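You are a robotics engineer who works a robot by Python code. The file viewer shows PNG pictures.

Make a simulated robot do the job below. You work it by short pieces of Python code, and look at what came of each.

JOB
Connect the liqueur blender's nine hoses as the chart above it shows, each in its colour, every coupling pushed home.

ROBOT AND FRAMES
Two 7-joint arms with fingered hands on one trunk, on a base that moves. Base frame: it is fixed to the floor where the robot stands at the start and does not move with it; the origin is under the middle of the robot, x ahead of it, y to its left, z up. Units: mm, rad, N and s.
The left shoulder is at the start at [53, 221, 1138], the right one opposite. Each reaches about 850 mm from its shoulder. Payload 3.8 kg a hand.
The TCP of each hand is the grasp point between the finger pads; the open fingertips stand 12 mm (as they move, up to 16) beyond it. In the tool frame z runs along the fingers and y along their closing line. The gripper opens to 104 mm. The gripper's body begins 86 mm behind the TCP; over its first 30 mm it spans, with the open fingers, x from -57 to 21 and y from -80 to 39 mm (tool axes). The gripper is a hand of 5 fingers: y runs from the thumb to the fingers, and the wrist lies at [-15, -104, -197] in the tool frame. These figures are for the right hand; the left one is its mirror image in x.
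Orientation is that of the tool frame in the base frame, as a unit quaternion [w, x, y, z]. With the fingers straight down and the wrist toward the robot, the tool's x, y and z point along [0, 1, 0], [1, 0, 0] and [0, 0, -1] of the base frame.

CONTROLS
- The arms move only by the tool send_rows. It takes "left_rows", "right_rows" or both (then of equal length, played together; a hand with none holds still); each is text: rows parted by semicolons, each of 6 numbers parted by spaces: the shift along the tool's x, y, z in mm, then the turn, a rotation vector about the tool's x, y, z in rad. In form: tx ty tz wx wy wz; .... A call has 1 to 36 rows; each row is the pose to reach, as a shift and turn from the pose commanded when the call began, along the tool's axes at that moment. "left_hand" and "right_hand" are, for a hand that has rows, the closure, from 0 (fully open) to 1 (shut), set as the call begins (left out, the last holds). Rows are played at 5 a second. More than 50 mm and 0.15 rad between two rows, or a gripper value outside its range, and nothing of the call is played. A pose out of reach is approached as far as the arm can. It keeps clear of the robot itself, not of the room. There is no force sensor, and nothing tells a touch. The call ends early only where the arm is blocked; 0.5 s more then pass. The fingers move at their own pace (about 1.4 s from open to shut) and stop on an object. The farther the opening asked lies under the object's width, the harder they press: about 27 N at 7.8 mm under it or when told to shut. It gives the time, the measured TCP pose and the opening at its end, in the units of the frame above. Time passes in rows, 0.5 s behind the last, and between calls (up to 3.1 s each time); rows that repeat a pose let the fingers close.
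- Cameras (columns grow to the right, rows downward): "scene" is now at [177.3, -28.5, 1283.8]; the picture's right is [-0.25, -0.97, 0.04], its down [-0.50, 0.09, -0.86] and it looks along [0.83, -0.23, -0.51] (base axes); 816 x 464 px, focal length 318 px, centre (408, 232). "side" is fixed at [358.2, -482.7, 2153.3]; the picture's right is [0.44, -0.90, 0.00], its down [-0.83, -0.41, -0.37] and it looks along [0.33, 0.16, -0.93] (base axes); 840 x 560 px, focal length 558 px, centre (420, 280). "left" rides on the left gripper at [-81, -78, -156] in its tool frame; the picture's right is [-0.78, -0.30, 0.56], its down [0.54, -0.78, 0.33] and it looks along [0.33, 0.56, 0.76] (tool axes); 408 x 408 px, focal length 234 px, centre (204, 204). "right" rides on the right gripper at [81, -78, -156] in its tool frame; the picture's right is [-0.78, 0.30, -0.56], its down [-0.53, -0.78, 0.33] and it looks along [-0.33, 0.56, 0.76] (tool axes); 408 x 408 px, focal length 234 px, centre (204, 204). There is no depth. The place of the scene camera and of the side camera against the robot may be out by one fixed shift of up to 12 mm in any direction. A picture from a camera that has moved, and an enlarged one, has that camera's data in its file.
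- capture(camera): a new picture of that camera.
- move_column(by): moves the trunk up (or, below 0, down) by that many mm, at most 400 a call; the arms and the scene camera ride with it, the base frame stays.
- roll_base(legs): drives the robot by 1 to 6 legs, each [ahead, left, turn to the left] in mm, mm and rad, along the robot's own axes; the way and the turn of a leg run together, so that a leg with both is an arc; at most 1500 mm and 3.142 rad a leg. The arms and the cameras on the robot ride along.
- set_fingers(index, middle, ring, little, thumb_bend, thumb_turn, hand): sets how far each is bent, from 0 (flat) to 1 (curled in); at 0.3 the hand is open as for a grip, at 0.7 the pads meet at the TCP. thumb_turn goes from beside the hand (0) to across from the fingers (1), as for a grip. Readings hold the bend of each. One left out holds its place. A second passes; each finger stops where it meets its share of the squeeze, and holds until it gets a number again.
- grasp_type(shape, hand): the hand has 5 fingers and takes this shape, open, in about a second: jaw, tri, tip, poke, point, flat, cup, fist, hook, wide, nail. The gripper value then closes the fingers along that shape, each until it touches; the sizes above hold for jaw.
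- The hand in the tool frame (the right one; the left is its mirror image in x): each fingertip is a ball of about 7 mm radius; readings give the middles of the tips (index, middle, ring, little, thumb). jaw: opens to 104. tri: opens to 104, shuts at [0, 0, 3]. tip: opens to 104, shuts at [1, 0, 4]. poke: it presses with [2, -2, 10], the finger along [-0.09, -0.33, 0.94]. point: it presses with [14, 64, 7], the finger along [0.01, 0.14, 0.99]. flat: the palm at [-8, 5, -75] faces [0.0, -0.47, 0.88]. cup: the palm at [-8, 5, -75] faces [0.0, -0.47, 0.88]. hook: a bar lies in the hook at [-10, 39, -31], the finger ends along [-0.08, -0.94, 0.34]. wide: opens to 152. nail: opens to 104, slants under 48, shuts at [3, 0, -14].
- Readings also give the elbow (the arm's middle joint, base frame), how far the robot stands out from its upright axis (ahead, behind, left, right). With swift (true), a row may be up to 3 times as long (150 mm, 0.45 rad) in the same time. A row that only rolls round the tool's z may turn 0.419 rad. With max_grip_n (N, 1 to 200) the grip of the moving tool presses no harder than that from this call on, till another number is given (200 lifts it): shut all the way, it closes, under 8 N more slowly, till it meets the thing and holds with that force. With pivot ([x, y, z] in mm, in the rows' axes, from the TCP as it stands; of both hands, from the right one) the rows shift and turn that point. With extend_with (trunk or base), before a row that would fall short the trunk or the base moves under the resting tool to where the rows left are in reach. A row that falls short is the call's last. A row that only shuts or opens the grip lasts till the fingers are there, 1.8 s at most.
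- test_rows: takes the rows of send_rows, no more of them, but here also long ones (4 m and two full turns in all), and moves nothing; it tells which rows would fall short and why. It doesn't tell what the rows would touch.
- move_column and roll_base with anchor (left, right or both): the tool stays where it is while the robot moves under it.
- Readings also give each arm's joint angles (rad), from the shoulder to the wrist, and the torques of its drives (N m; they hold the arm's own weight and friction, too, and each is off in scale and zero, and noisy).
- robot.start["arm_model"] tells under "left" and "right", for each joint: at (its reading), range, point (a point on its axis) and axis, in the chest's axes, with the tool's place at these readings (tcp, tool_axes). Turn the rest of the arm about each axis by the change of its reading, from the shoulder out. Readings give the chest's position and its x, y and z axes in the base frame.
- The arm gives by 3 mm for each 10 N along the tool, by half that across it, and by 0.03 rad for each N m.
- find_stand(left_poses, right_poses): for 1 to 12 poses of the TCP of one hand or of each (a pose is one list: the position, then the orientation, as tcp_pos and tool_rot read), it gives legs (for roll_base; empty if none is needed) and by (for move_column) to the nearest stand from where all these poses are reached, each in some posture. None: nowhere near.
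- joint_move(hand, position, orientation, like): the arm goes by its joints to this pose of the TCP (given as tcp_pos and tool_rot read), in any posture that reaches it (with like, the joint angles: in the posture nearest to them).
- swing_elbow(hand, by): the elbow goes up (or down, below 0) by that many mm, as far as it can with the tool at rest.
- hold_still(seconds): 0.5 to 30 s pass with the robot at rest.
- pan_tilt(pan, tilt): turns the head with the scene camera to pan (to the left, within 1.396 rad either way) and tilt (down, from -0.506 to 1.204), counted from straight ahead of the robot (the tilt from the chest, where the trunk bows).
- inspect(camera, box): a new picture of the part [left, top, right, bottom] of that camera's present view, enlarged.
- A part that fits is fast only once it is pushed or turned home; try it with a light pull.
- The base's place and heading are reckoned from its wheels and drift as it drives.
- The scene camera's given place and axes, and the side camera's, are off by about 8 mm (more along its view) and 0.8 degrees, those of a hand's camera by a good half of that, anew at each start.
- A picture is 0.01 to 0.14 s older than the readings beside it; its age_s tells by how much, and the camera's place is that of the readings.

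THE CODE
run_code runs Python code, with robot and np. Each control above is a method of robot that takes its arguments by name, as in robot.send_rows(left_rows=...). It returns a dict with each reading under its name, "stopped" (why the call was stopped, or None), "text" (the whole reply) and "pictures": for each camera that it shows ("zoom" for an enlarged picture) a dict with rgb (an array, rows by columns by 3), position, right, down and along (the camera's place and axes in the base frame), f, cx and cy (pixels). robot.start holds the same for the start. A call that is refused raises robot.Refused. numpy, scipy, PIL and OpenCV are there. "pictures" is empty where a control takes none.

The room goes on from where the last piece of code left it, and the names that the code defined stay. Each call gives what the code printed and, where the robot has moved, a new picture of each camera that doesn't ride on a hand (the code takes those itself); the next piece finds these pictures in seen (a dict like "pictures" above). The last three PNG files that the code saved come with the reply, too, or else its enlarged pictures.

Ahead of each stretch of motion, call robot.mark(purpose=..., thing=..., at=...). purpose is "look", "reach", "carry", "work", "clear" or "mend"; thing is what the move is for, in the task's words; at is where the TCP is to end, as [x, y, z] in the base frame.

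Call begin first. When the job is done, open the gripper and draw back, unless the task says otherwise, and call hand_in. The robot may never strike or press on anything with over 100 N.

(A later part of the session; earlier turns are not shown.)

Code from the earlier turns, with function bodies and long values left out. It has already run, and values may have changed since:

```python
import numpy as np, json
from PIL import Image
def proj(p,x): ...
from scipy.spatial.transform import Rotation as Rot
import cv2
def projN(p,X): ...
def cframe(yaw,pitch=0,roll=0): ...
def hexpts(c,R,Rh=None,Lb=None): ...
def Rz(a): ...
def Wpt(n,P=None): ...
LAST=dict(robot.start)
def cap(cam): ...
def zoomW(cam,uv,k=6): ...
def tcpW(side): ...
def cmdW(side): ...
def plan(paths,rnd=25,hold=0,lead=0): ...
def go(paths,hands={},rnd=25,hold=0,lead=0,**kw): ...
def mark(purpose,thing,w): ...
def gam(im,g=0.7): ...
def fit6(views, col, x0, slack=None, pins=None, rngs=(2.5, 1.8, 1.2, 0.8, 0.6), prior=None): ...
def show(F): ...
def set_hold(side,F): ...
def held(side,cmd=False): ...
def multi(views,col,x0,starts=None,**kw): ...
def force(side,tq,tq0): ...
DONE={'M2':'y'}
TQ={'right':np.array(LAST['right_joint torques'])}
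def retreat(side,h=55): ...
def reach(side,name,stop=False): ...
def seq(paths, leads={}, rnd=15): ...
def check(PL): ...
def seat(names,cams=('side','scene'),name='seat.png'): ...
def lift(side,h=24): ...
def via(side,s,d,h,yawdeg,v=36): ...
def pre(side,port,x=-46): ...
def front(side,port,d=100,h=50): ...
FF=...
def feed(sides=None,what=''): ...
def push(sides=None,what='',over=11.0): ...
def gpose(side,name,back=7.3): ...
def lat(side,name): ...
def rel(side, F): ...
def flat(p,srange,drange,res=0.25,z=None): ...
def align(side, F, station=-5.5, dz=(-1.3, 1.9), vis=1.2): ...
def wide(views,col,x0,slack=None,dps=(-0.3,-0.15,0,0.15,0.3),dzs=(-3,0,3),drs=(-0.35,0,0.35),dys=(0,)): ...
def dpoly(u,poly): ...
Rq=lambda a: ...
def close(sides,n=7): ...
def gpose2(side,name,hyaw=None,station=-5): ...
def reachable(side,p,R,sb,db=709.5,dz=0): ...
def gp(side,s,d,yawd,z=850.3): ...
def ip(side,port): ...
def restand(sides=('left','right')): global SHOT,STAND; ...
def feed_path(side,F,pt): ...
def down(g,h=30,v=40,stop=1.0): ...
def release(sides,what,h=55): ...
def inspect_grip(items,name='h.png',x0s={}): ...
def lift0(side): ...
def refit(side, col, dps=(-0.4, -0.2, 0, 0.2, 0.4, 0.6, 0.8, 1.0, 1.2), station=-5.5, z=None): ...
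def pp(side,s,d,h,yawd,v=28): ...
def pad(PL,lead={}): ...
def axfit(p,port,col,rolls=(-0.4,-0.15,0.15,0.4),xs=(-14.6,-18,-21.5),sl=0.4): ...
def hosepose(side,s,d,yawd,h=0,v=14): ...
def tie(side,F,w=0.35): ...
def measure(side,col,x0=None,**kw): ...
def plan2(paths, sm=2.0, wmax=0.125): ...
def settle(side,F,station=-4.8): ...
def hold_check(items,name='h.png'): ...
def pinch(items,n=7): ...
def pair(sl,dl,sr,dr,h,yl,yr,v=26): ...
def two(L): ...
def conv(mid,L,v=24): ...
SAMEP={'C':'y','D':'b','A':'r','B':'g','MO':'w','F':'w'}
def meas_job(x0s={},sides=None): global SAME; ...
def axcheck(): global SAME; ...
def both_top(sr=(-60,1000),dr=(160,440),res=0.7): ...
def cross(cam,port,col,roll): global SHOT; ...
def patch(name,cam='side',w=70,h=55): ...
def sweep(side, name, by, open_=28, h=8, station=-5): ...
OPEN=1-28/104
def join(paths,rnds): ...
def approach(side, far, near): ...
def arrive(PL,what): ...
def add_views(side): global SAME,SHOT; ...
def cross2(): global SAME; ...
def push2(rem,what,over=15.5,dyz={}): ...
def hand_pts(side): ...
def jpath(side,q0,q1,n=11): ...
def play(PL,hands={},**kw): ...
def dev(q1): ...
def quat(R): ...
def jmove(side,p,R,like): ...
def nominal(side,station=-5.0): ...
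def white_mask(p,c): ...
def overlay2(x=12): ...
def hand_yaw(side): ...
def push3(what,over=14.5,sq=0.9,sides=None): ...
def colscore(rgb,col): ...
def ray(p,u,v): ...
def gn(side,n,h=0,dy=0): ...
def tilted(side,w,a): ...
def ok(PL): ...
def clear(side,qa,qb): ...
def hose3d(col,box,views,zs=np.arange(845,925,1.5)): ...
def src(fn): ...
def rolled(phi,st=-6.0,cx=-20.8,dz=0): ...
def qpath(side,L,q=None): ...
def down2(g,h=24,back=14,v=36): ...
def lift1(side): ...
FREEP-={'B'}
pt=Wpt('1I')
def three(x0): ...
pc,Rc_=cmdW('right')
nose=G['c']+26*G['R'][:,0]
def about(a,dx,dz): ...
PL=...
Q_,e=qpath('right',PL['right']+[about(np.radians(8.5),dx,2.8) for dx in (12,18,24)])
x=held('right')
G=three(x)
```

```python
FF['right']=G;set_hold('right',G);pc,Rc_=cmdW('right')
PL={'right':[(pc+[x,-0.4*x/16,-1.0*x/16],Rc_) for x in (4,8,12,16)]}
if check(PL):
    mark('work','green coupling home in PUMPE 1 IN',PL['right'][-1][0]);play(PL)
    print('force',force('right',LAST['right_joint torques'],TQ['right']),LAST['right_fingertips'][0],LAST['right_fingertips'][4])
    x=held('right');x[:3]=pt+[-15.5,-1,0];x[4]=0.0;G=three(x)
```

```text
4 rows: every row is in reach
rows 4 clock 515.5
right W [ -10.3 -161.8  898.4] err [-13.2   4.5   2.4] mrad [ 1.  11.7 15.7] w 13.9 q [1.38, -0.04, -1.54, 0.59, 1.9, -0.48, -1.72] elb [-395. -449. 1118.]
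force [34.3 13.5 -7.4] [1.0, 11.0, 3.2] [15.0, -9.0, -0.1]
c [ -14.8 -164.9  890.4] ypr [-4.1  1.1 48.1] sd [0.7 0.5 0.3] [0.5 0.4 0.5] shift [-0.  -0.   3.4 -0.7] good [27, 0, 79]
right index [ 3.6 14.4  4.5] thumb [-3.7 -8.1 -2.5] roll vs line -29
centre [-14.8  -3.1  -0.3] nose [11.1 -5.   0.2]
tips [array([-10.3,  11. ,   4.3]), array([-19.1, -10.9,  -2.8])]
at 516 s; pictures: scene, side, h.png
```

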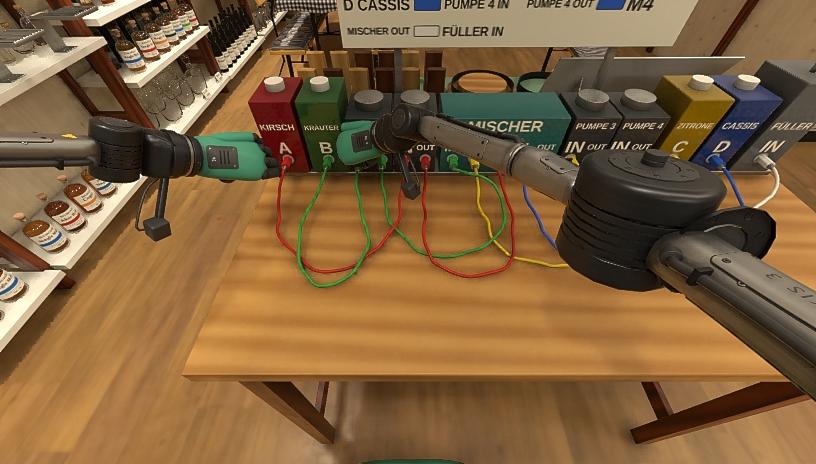

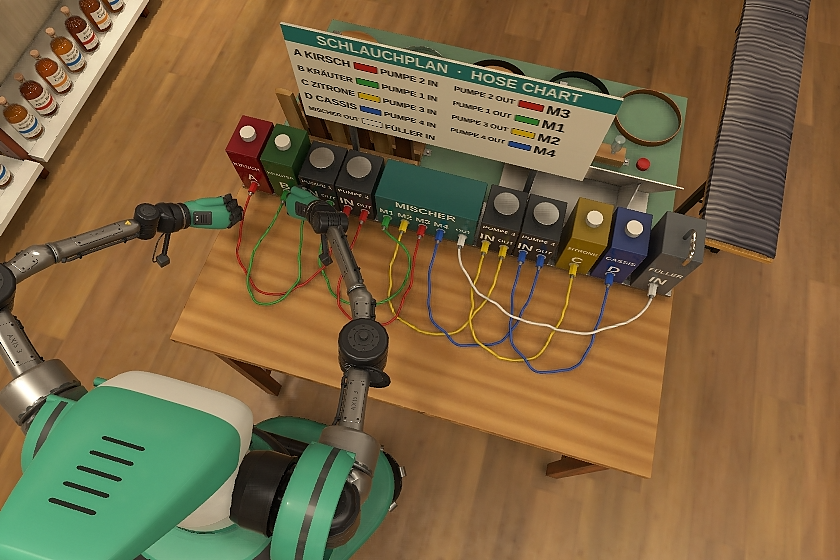

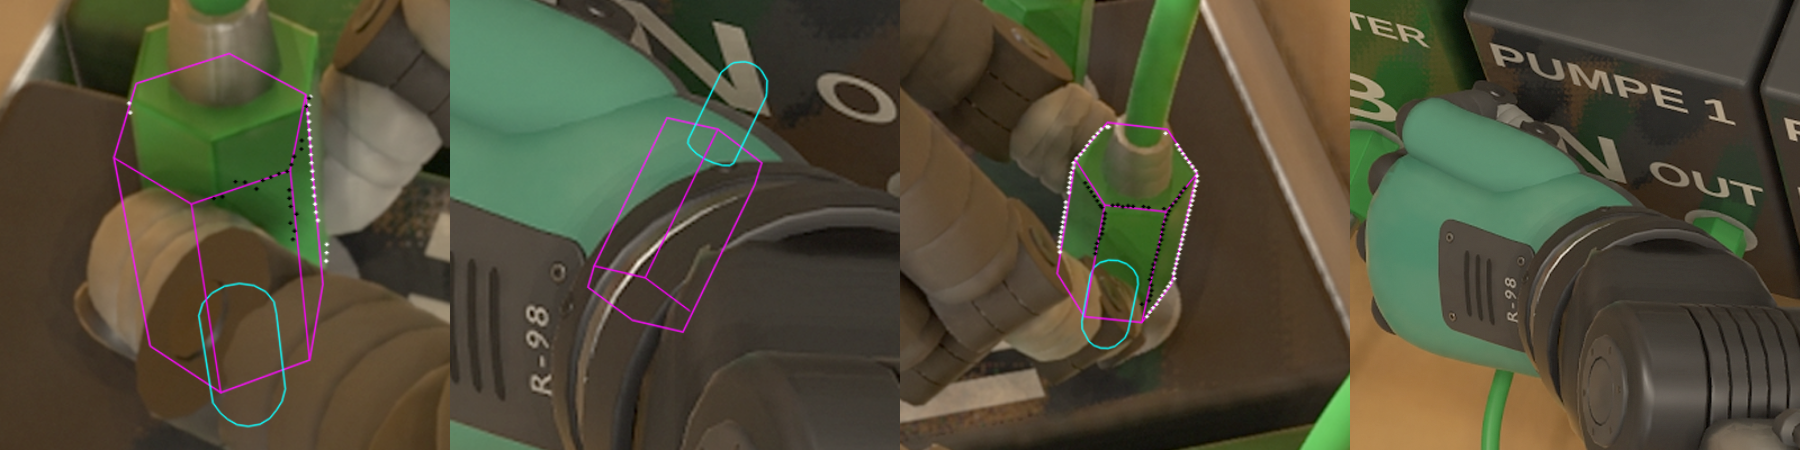

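```python
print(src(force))
pc,Rc_=cmdW('right');t=tcpW('right')[0];hy=hand_yaw('right');print(hy)
pb=pc+[-14,2.5,1.0]
Rn=Rot.from_rotvec([np.radians(9),0,0]).as_matrix()@Rz(np.radians(2.5)-hy)@Rc_
MIDR=np.array([0.5,-0.3,3.3])
pn=pt+[-20.5-7+0.8,-0.8,-0.8]-Rn@MIDR
PL1=plan2({'right':[(pb,Rc_,7)]},sm=0.5)
mark('mend','green coupling at PUMPE 1 IN',pn);play(PL1)
print(LAST['right_fingertips'][0],LAST['right_fingertips'][4])
PL={'right':[cmdW('right')]*2+plan2({'right':[(pn,Rn,4)]},sm=1.0,wmax=0.07)['right']}
print(np.round(qpath('right',PL['right'])[0][-1],2).tolist(),pn)
if check(PL):
    play(PL,{'right':OPEN})
    print(LAST['right_fingertips'][0],LAST['right_fingertips'][4])
    z=zoomW('right',(204,246),5);out=[]
    for dz in (0,-2.5):
        for dr in (0.3,0.55,0.8,1.05):
            try: out.append(fit6([z],'g',np.r_[pt+[-20.5,0,dz],0,-dz/30,dr],rngs=(2.5,1.6,0.9)))
            except Exception: pass
    F=max(out,key=lambda F:sum(F['good']));show(F);G=three(F['x'])
```

```text
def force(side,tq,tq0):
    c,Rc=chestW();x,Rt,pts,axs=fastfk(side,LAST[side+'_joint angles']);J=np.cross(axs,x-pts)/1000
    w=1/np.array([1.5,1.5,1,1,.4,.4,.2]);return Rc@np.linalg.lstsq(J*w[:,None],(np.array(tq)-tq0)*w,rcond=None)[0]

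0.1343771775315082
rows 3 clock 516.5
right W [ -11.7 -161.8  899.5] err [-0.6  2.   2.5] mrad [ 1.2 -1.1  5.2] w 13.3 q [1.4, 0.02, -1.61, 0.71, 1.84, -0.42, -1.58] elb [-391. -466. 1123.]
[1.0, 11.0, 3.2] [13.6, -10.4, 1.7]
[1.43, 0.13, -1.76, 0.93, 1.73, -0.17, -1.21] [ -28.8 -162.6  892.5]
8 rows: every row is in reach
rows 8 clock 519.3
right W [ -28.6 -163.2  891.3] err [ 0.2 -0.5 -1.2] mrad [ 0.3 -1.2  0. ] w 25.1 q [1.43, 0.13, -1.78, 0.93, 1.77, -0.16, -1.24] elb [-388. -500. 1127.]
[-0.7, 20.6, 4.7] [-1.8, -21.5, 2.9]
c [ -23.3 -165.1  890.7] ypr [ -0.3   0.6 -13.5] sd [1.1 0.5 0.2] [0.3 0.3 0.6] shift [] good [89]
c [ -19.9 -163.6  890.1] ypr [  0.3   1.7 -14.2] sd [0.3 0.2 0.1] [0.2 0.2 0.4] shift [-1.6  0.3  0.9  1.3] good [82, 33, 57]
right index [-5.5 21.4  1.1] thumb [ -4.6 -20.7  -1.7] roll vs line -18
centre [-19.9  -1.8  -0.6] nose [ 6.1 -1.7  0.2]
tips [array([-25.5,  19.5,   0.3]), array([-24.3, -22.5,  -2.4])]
at 519 s; pictures: scene, side, h.png
```

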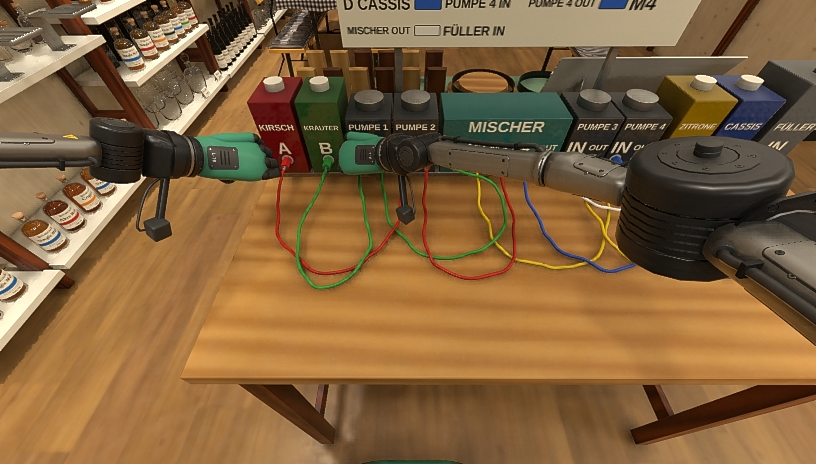

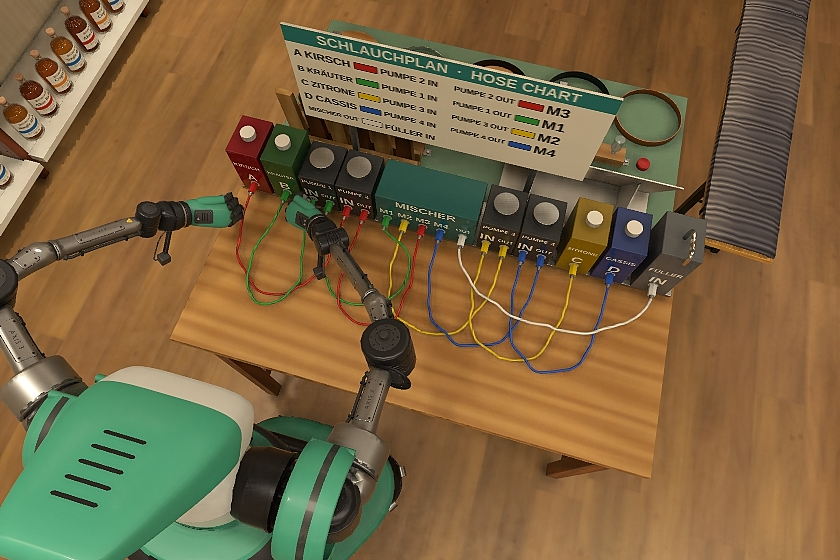

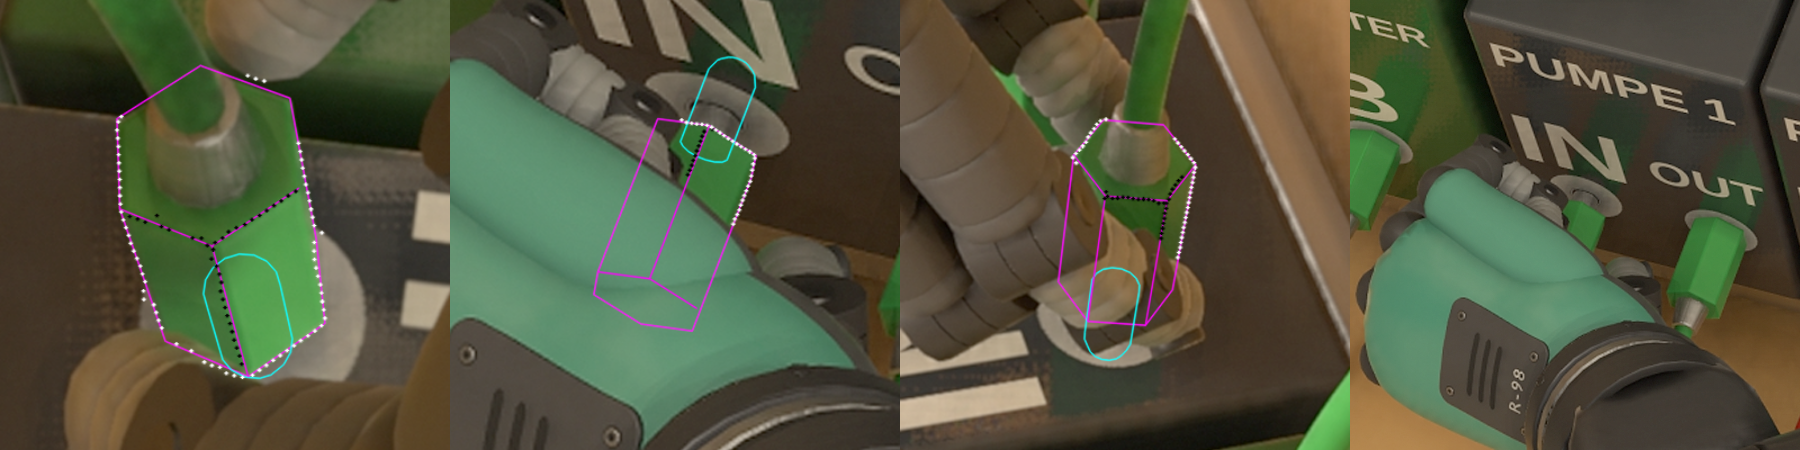

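```python
pc,Rc_=cmdW('right');m=pc+Rc_@MIDR
def rl(a,d): Q=Rot.from_rotvec([np.radians(a),0,0]).as_matrix();return m+Q@(pc-m)+np.array(d),Q@Rc_
PL={'right':[rl(5,[-1,0,0]),rl(10,[-1.8,0,-0.2])]+[rl(10,[-1.8,0,-0.2])]*3}
print(np.round(qpath('right',PL['right']+[rl(10,[18,0,0])])[0][-2:],2).tolist())
if check(PL):
    mark('mend','green coupling at PUMPE 1 IN',PL['right'][-1][0]);play(PL,{'right':1.0},max_grip_n=9)
    print(LAST['right_fingertips'][0],LAST['right_fingertips'][4]);G=three(G['x']);TQ['right']=np.array(LAST['right_joint torques'])
```

```text
[[1.2, 0.17, -1.39, 0.93, 1.92, -0.21, -1.68], [1.16, 0.07, -1.23, 0.76, 1.97, -0.32, -1.89]]
5 rows: every row is in reach
rows 5 clock 520.8
right W [ -30.7 -163.   892.1] err [-0.1  0.1 -0.2] mrad [0.1 1.9 2.1] w 11.7 q [1.19, 0.17, -1.38, 0.93, 1.91, -0.22, -1.68] elb [-409. -513. 1073.]
[1.2, 11.4, 3.8] [-0.2, -15.6, 3.4]
c [ -20.6 -162.4  890.1] ypr [  0.3   1.8 -16.7] sd [0.3 0.2 0.1] [0.3 0.2 0.6] shift [0.1 0.  0.1 0.3] good [42, 16, 64]
right index [-8.5 11.4  2.2] thumb [ -7.  -14.8  -4.2] roll vs line 29
centre [-20.6  -0.6  -0.6] nose [ 5.4 -0.5  0.2]
tips [array([-29.2,  10.7,   1.3]), array([-27.3, -15.5,  -5.1])]
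at 521 s; pictures: scene, side, h.png
```

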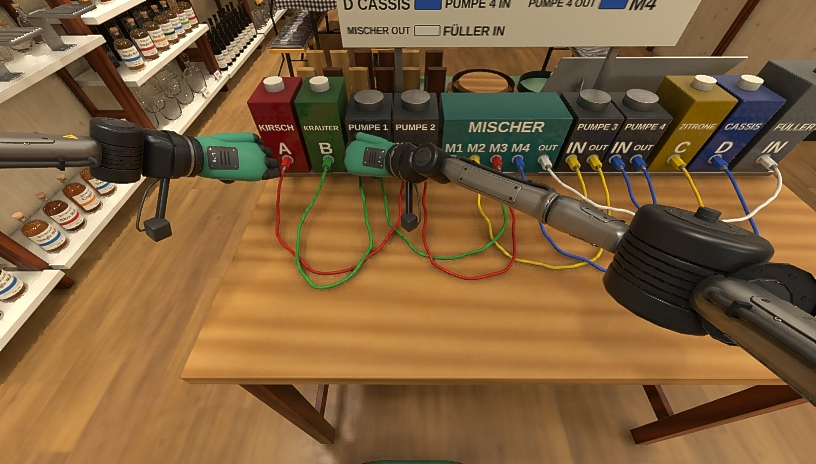

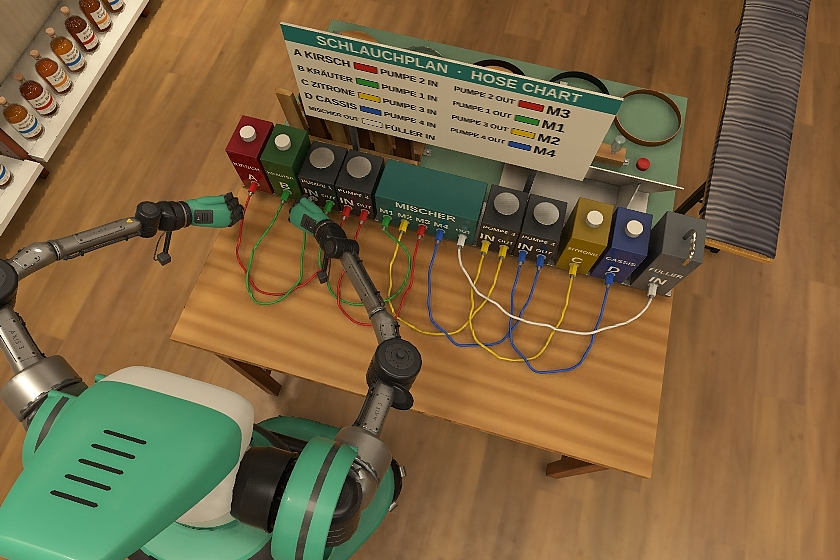

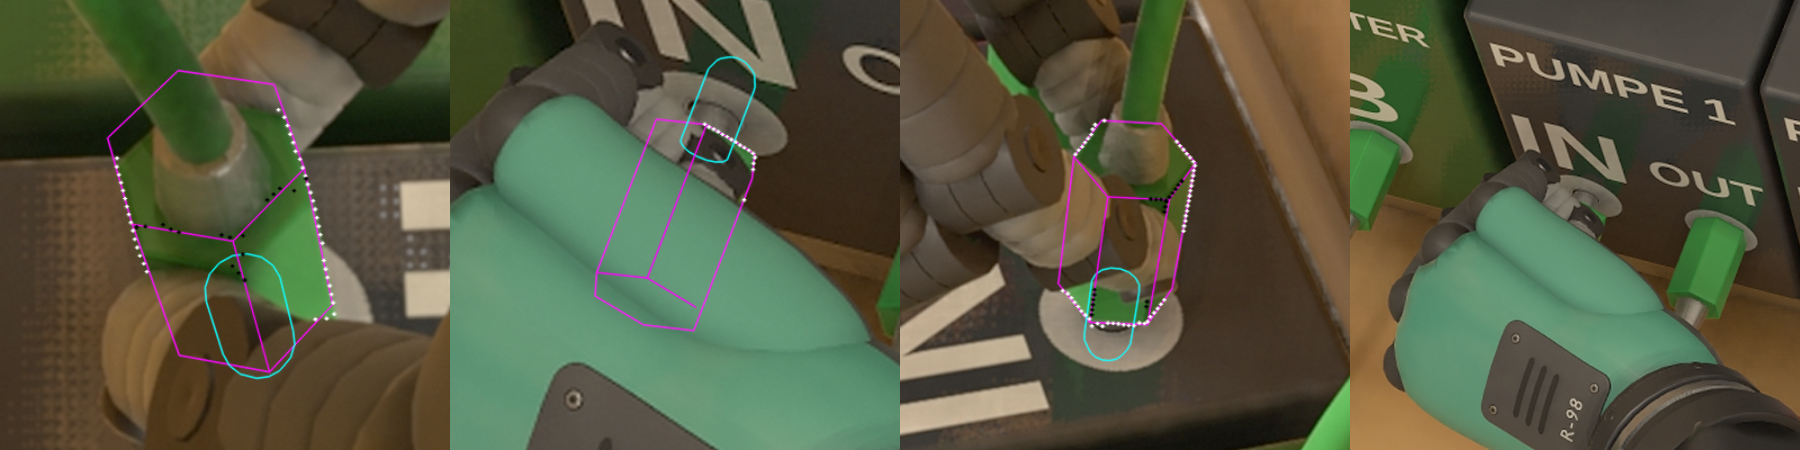

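```python
pc,Rc_=cmdW('right')
PL={'right':[(pc,Rc_)]+[(pc+[x,-1.2*x/21,0.3*x/21],Rc_) for x in (4,8,12.5,17,21)]}
if check(PL):
    mark('work','green coupling home in PUMPE 1 IN',PL['right'][-1][0]);play(PL,{'right':1.0},max_grip_n=26)
    print('force',force('right',LAST['right_joint torques'],TQ['right']),LAST['right_fingertips'][0],LAST['right_fingertips'][4])
    sd=zoomW('side',proj(cap('side'),Wpt('1I')+[-12,0,0]),10);zo=zoomW('left',proj(cap('left'),Wpt('1I')+[-20,0,0]),6);z=zoomW('right',(204,246),5)
    Image.fromarray(np.hstack([gam(cv2.resize(z['rgb'],(450,450))),gam(cv2.resize(sd['rgb'][:,140:700],(450,450))),cross('left','1I','g',G['x'][5])])).save('h.png')
```

```text
6 rows: every row is in reach
rows 6 clock 522.3
right W [ -19.2 -162.3  892.8] err [-9.6  2.   0.2] mrad [ 1.9 11.4 10.7] w 9.2 q [1.16, 0.09, -1.25, 0.79, 1.96, -0.32, -1.85] elb [-413. -487. 1066.]
force [23.2  3.4 -1.1] [0.0, 9.9, 4.3] [3.0, -14.6, 2.6]
1I x [-16.7  -0.5   0.9] sd 0.5737241664332033 [87] roll -10
at 522 s; pictures: scene, side, h.png
```

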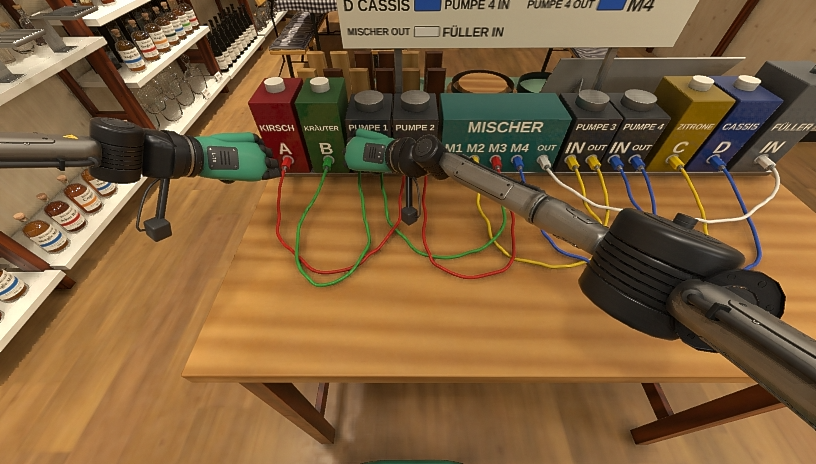

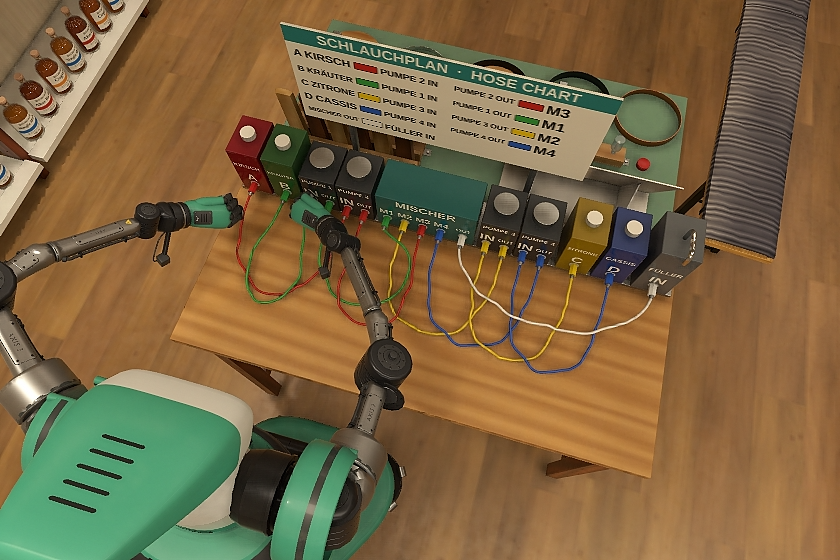

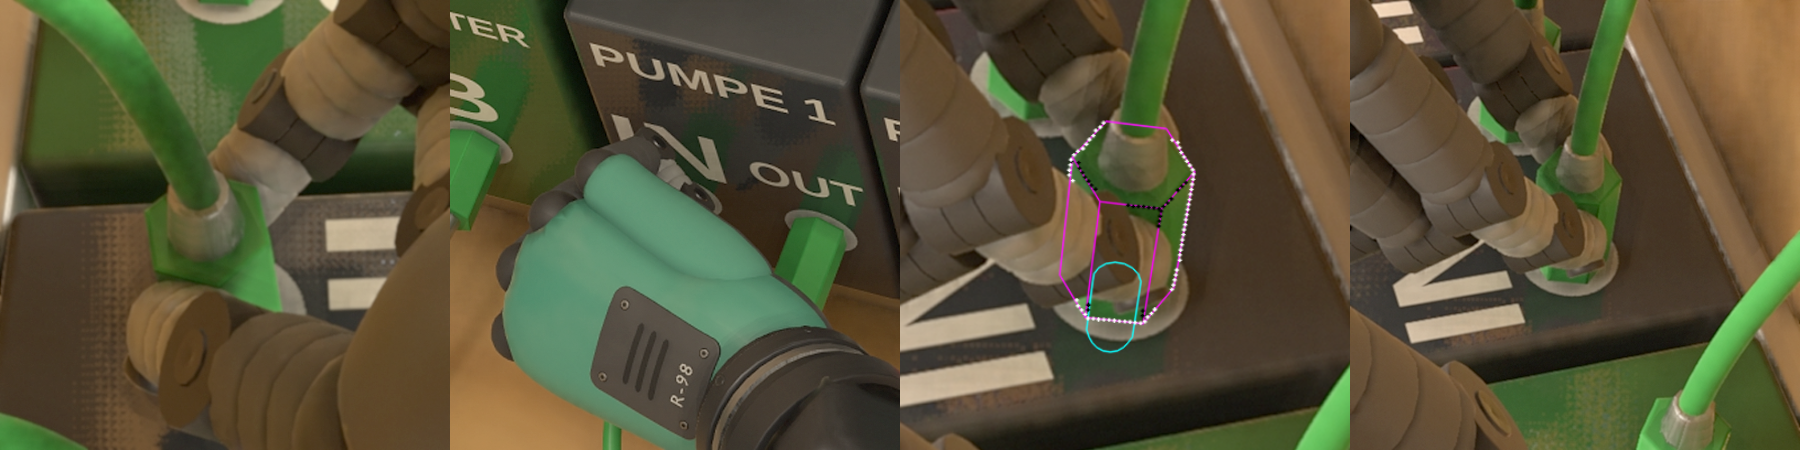

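```python
zl=zoomW('left',proj(cap('left'),Wpt('1I')+[-8,0,0]),10);ims=[]
im0=cv2.resize(gam(zl['rgb']),(700,700),interpolation=cv2.INTER_CUBIC);k=700/zl['rgb'].shape[1]
im=im0.copy();uv=projN(zl,hexpts(Wpt('1I')+[-14.5,0,0],cframe(0,0,np.radians(-10))))*k
cv2.polylines(im,[uv[6:].astype('i4')],True,(255,0,255),1,cv2.LINE_AA);cv2.polylines(im,[uv[:6].astype('i4')],True,(255,255,0),1,cv2.LINE_AA)
ring=projN(zl,Wpt('1I')+12.1*np.array([[0,np.cos(a),np.sin(a)] for a in np.linspace(0,6.28,40)]))*k;cv2.polylines(im,[ring.astype('i4')],True,(0,255,255),1,cv2.LINE_AA)
Image.fromarray(np.hstack([im,im0])).save('h.png')
```

```text
at 522 s; pictures: h.png
```

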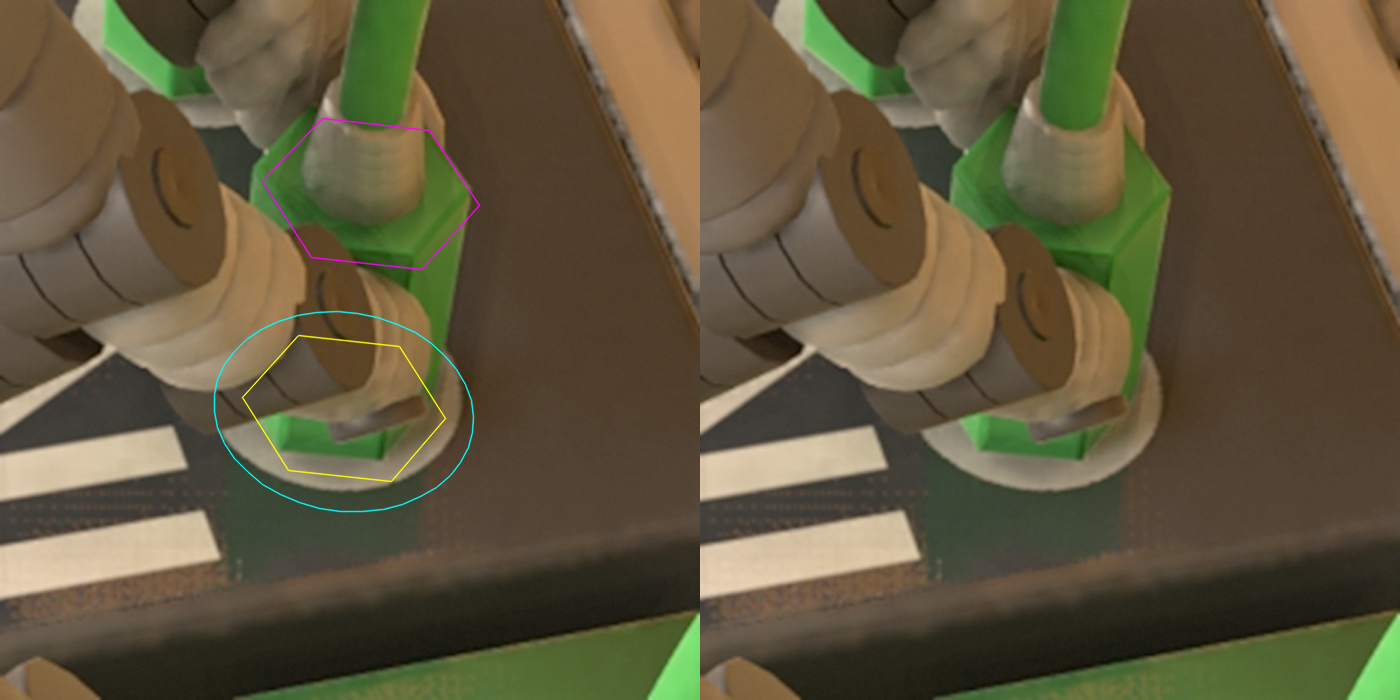

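```python
pc,Rc_=cmdW('right');pb=pc+[-10.5,0.8,0]
mark('clear','green coupling at PUMPE 1 IN',pb);go({'right':[(pb,Rc_,9)]})
DONE['1I']='g';FREEP-={'1I'}
nr=Rot.from_rotvec([np.radians(14),0,0]).apply([0,0,1.]);pl,Rl=cmdW('left')
Ru=Rz(-0.35)@Rot.from_rotvec([np.radians(-15),0,0]).as_matrix()@Rc_
ws={'right':[(pb+[-10,0,0]+22*nr,Rc_,12),(pb+[-65,-20,62],Rz(-0.1)@Rc_,32),(np.array([-215,-300,1010.]),Ru,42)],'left':[(np.array([-215,25,1005.]),Rz(0.25)@Rl,22)]}
PL=pad({**plan({'right':ws['right']},12,0,2),**plan({'left':ws['left']})},lead={'left':4})
for s in PL: print(s,np.round(qpath(s,PL[s])[0][::3],2).tolist())
if check(PL):
    mark('clear','blender and hoses',PL['right'][-1][0]);play(PL,{'right':OPEN})
```

```text
rows 2 clock 522.9
right W [ -20.5 -161.1  893.3] err [-0.4  2.4  0.7] mrad [1.1 4.1 5. ] w 9.1 q [1.17, 0.13, -1.29, 0.86, 1.92, -0.28, -1.77] elb [-412. -501. 1066.]
right [[1.17, 0.13, -1.3, 0.87, 1.92, -0.27, -1.76], [1.27, 0.23, -1.47, 1.01, 1.85, -0.19, -1.51], [2.02, 0.15, -2.47, 1.53, 2.55, 0.43, -1.21], [2.54, 0.02, -2.55, 2.09, 2.84, 0.63, -1.23], [2.87, -0.31, -2.55, 2.31, 2.84, 0.66, -0.77]]
left [[2.12, 0.98, -2.55, 1.62, 0.07, 0.21, 0.53], [2.12, 0.98, -2.55, 1.62, 0.07, 0.21, 0.53], [2.24, 1.21, -2.51, 1.88, -1.34, 0.18, 1.87], [2.42, 1.48, -2.54, 2.14, -1.94, 0.42, 2.41], [2.46, 1.59, -2.51, 2.23, -2.01, 0.54, 2.46]]
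13 rows: every row is in reach
rows 13 clock 527.3
right W [-214.5 -300.4 1009.6] err [ 0.5 -0.4 -0.4] mrad [ 0.3 -3.7  0.6] w 29.1 q [0.87, 0.66, -0.96, 2.23, 0.4, -1.21, -0.27] elb [-487. -652. 1037.]
left W [-216.4   23.3 1005.1] err [-1.4 -1.7  0.1] mrad [ 2.1 -0.2  1.1] w 29.5 q [2.35, 1.59, -2.4, 2.24, -2.04, 0.54, 2.48] elb [-657.  241. 1190.]
at 527 s; pictures: scene, side
```

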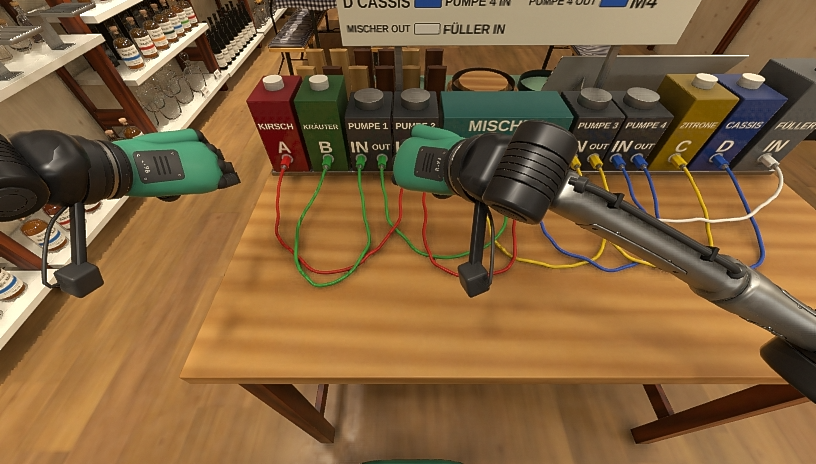

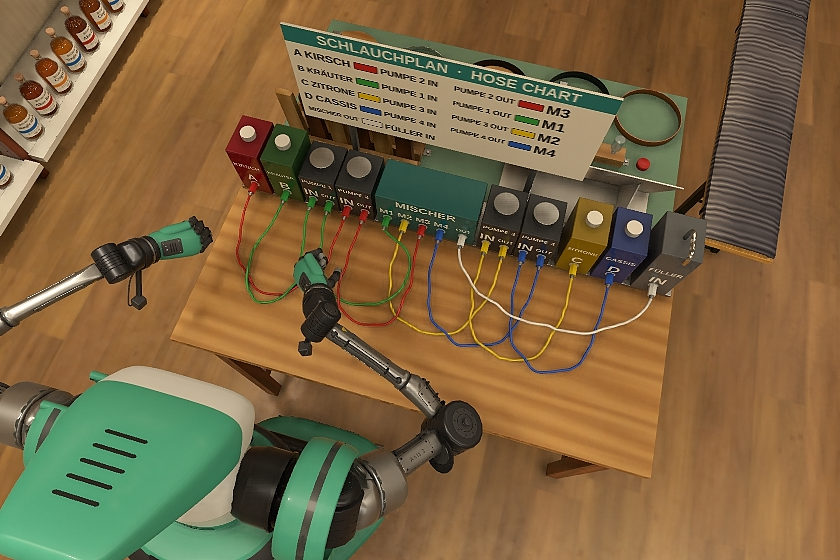

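```python
print(DONE,len(DONE))
order=['A','B','1I','1O','2I','2O','M1','M2','M3','M4','MO','3I','3O','4I','4O','C','D','F'];tiles=[]
for n in order:
    SAME=(SAMEP.get(n)==DONE[n]) or DONE[n]=='w'
    try: seat([n],cams=('side',),name='/tmp/t.png')
    finally: SAME=False
    tiles.append(np.array(Image.open('/tmp/t.png').convert('RGB')))
Image.fromarray(np.vstack([np.hstack(tiles[i:i+6]) for i in (0,6,12)])).save('seat_all.png')
r=robot.inspect(camera='side',box=[270,10,640,190]);Image.fromarray(r['pictures']['zoom']['rgb']).save('chart.png')
r=robot.inspect(camera='side',box=[215,100,705,390]);Image.fromarray(cv2.resize(r['pictures']['zoom']['rgb'],None,fx=1.6,fy=1.6,interpolation=cv2.INTER_CUBIC)).save('all.png')
```

```text
{'M2': 'y', '3O': 'y', '1O': 'g', 'M1': 'g', '4O': 'b', 'M4': 'b', '3I': 'y', 'C': 'y', '4I': 'b', 'D': 'b', 'MO': 'w', 'F': 'w', '2O': 'r', 'M3': 'r', 'A': 'r', '2I': 'r', 'B': 'g', '1I': 'g'} 18
{('A', 'side'): (-14.4, 141)}
{('B', 'side'): (-14.5, 147)}
{('1I', 'side'): (-14.1, 145)}
{('1O', 'side'): (-14.3, 148)}
{('2I', 'side'): (-14.7, 146)}
{('2O', 'side'): (-14.6, 144)}
{('M1', 'side'): (-14.3, 163)}
{('M2', 'side'): (-14.7, 169)}
{('M3', 'side'): (-14.2, 178)}
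{('M4', 'side'): (-14.5, 126)}
{('MO', 'side'): (-14.5, 91)}
{('3I', 'side'): (-14.9, 139)}
{('3O', 'side'): (-14.4, 135)}
{('4I', 'side'): (-14.6, 122)}
{('4O', 'side'): (-14.5, 144)}
{('C', 'side'): (-14.5, 109)}
{('D', 'side'): (-14.3, 147)}
{('F', 'side'): (-14.6, 100)}
at 527 s; pictures: seat_all.png, chart.png, all.png
```

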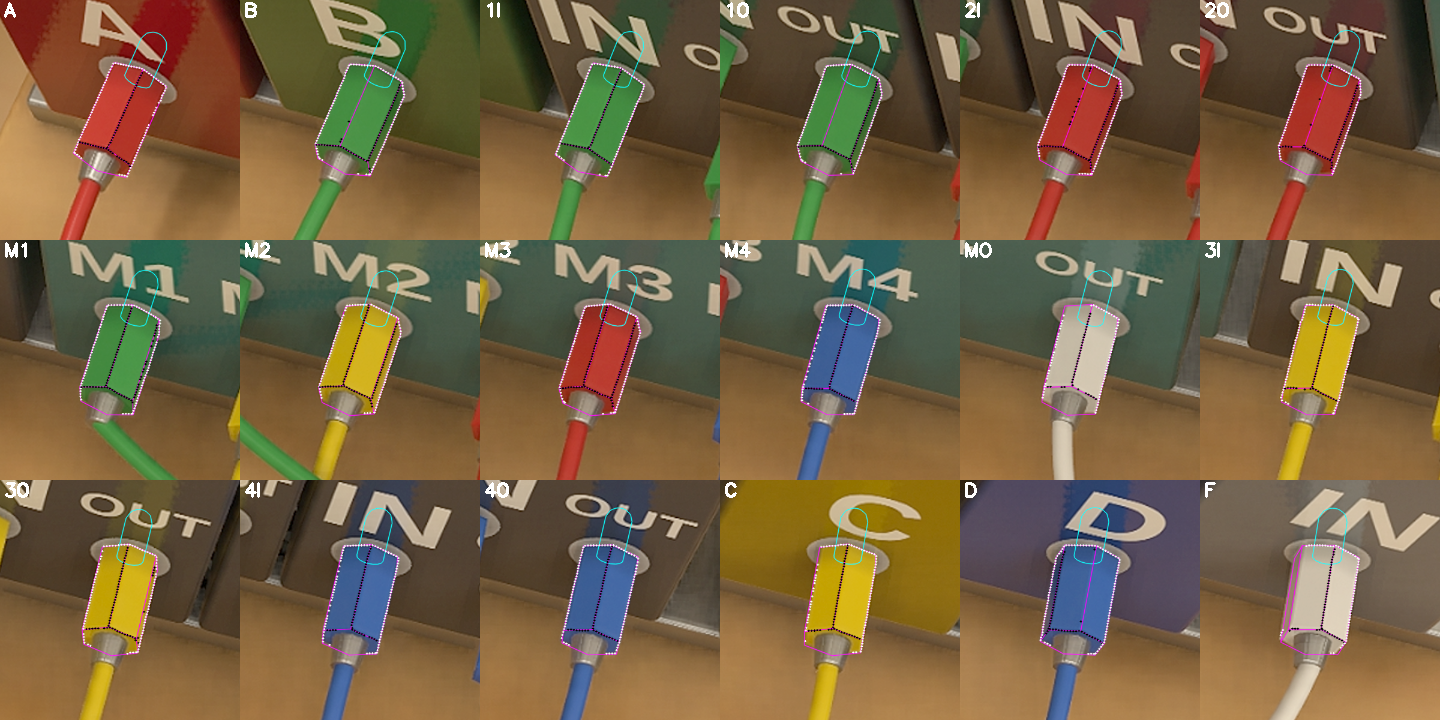

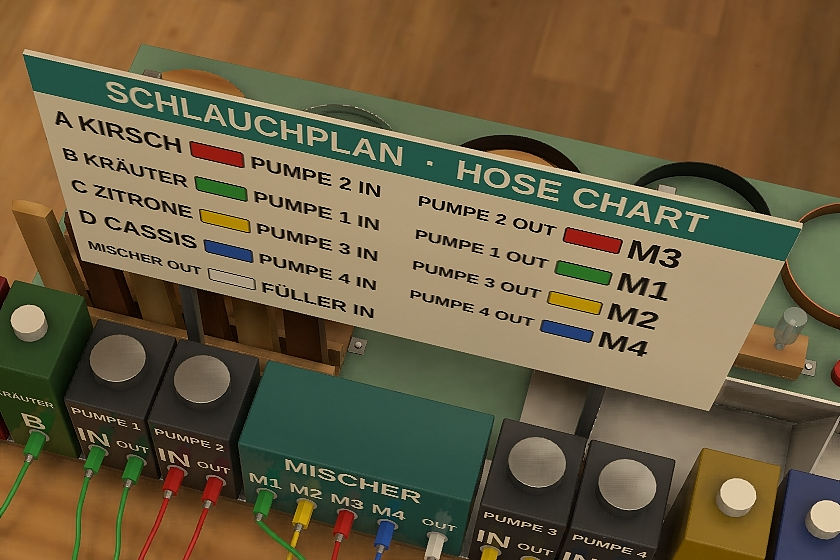

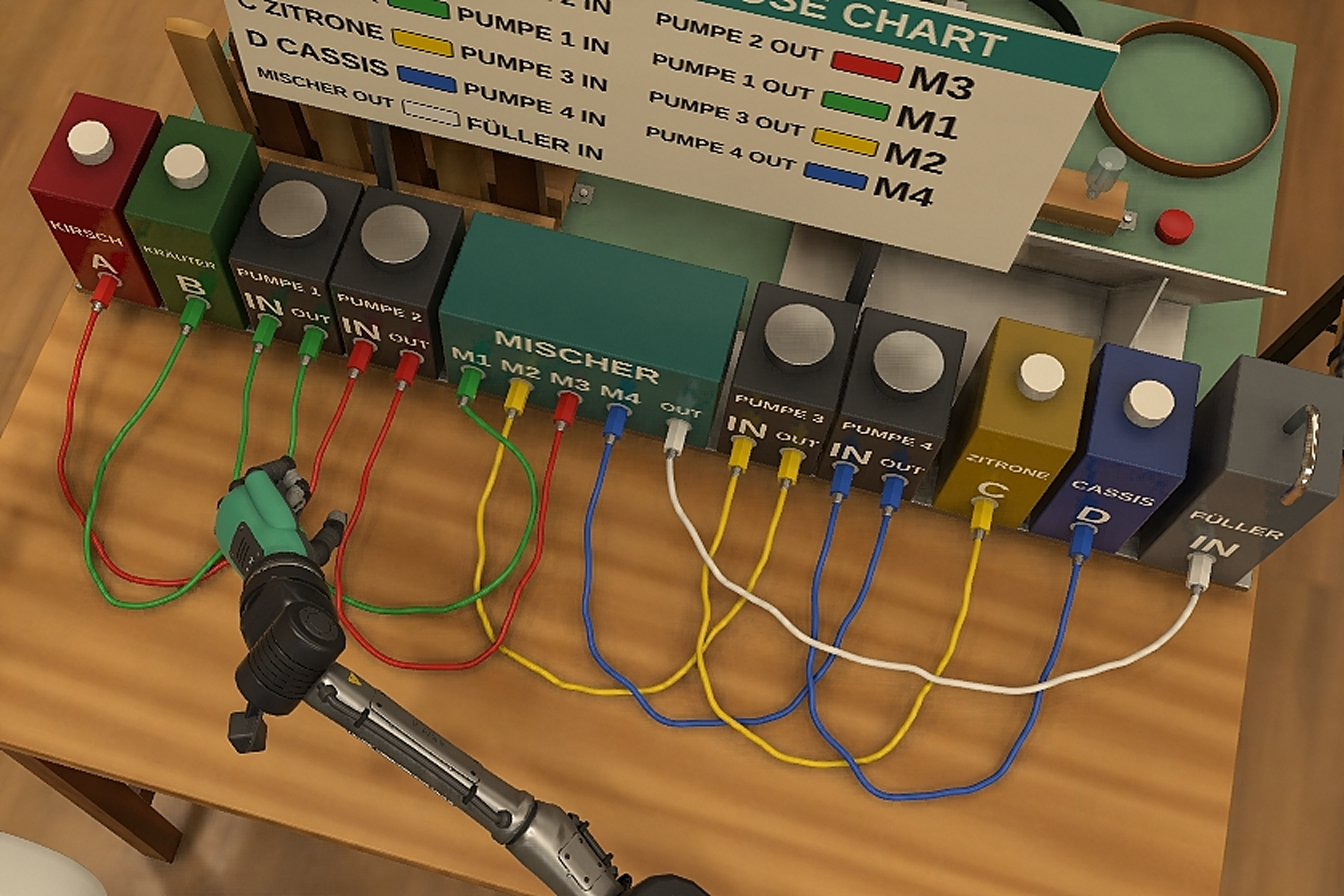

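```python
mark('clear','hands open, clear of the blender',cmdW('right')[0]);play({s:[cmdW(s)] for s in ('left','right')},{'left':0.0,'right':0.0})
```

```text
rows 1 clock 532.5
left W [-216.4   23.4 1005. ] err [-1.4 -1.6  0. ] mrad [ 2.1 -0.2  1.1] w 97.7 q [2.35, 1.59, -2.4, 2.24, -2.04, 0.54, 2.48] elb [-657.  241. 1190.]
right W [-214.6 -299.9 1009.4] err [ 0.4  0.1 -0.6] mrad [-0.1 -1.8  2.4] w 95.2 q [0.87, 0.66, -0.96, 2.23, 0.4, -1.21, -0.27] elb [-487. -652. 1037.]
at 533 s; pictures: scene, side
```

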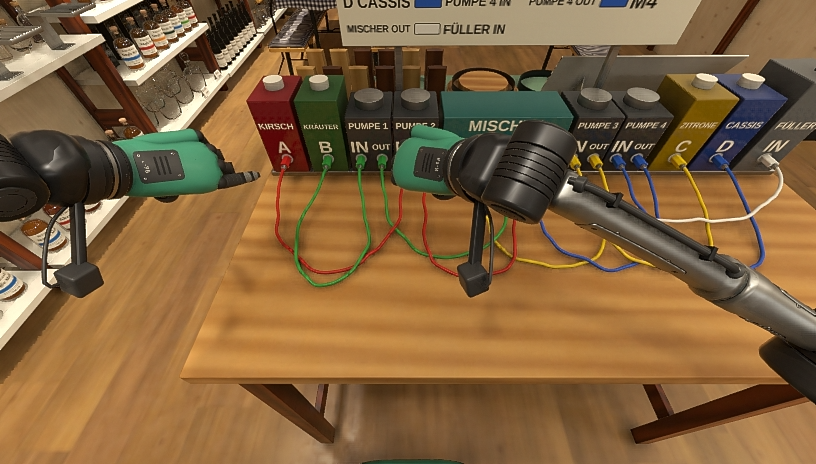

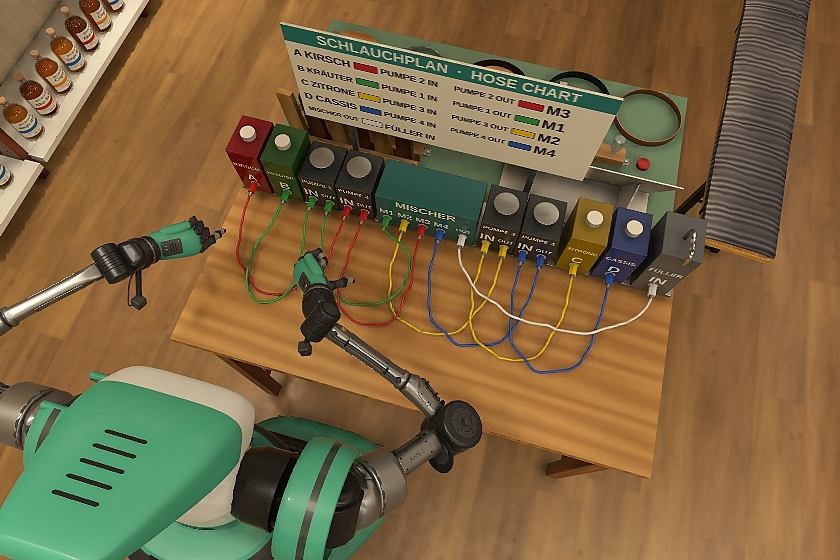

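Request:
hand_in()

```text
Handed in.
```

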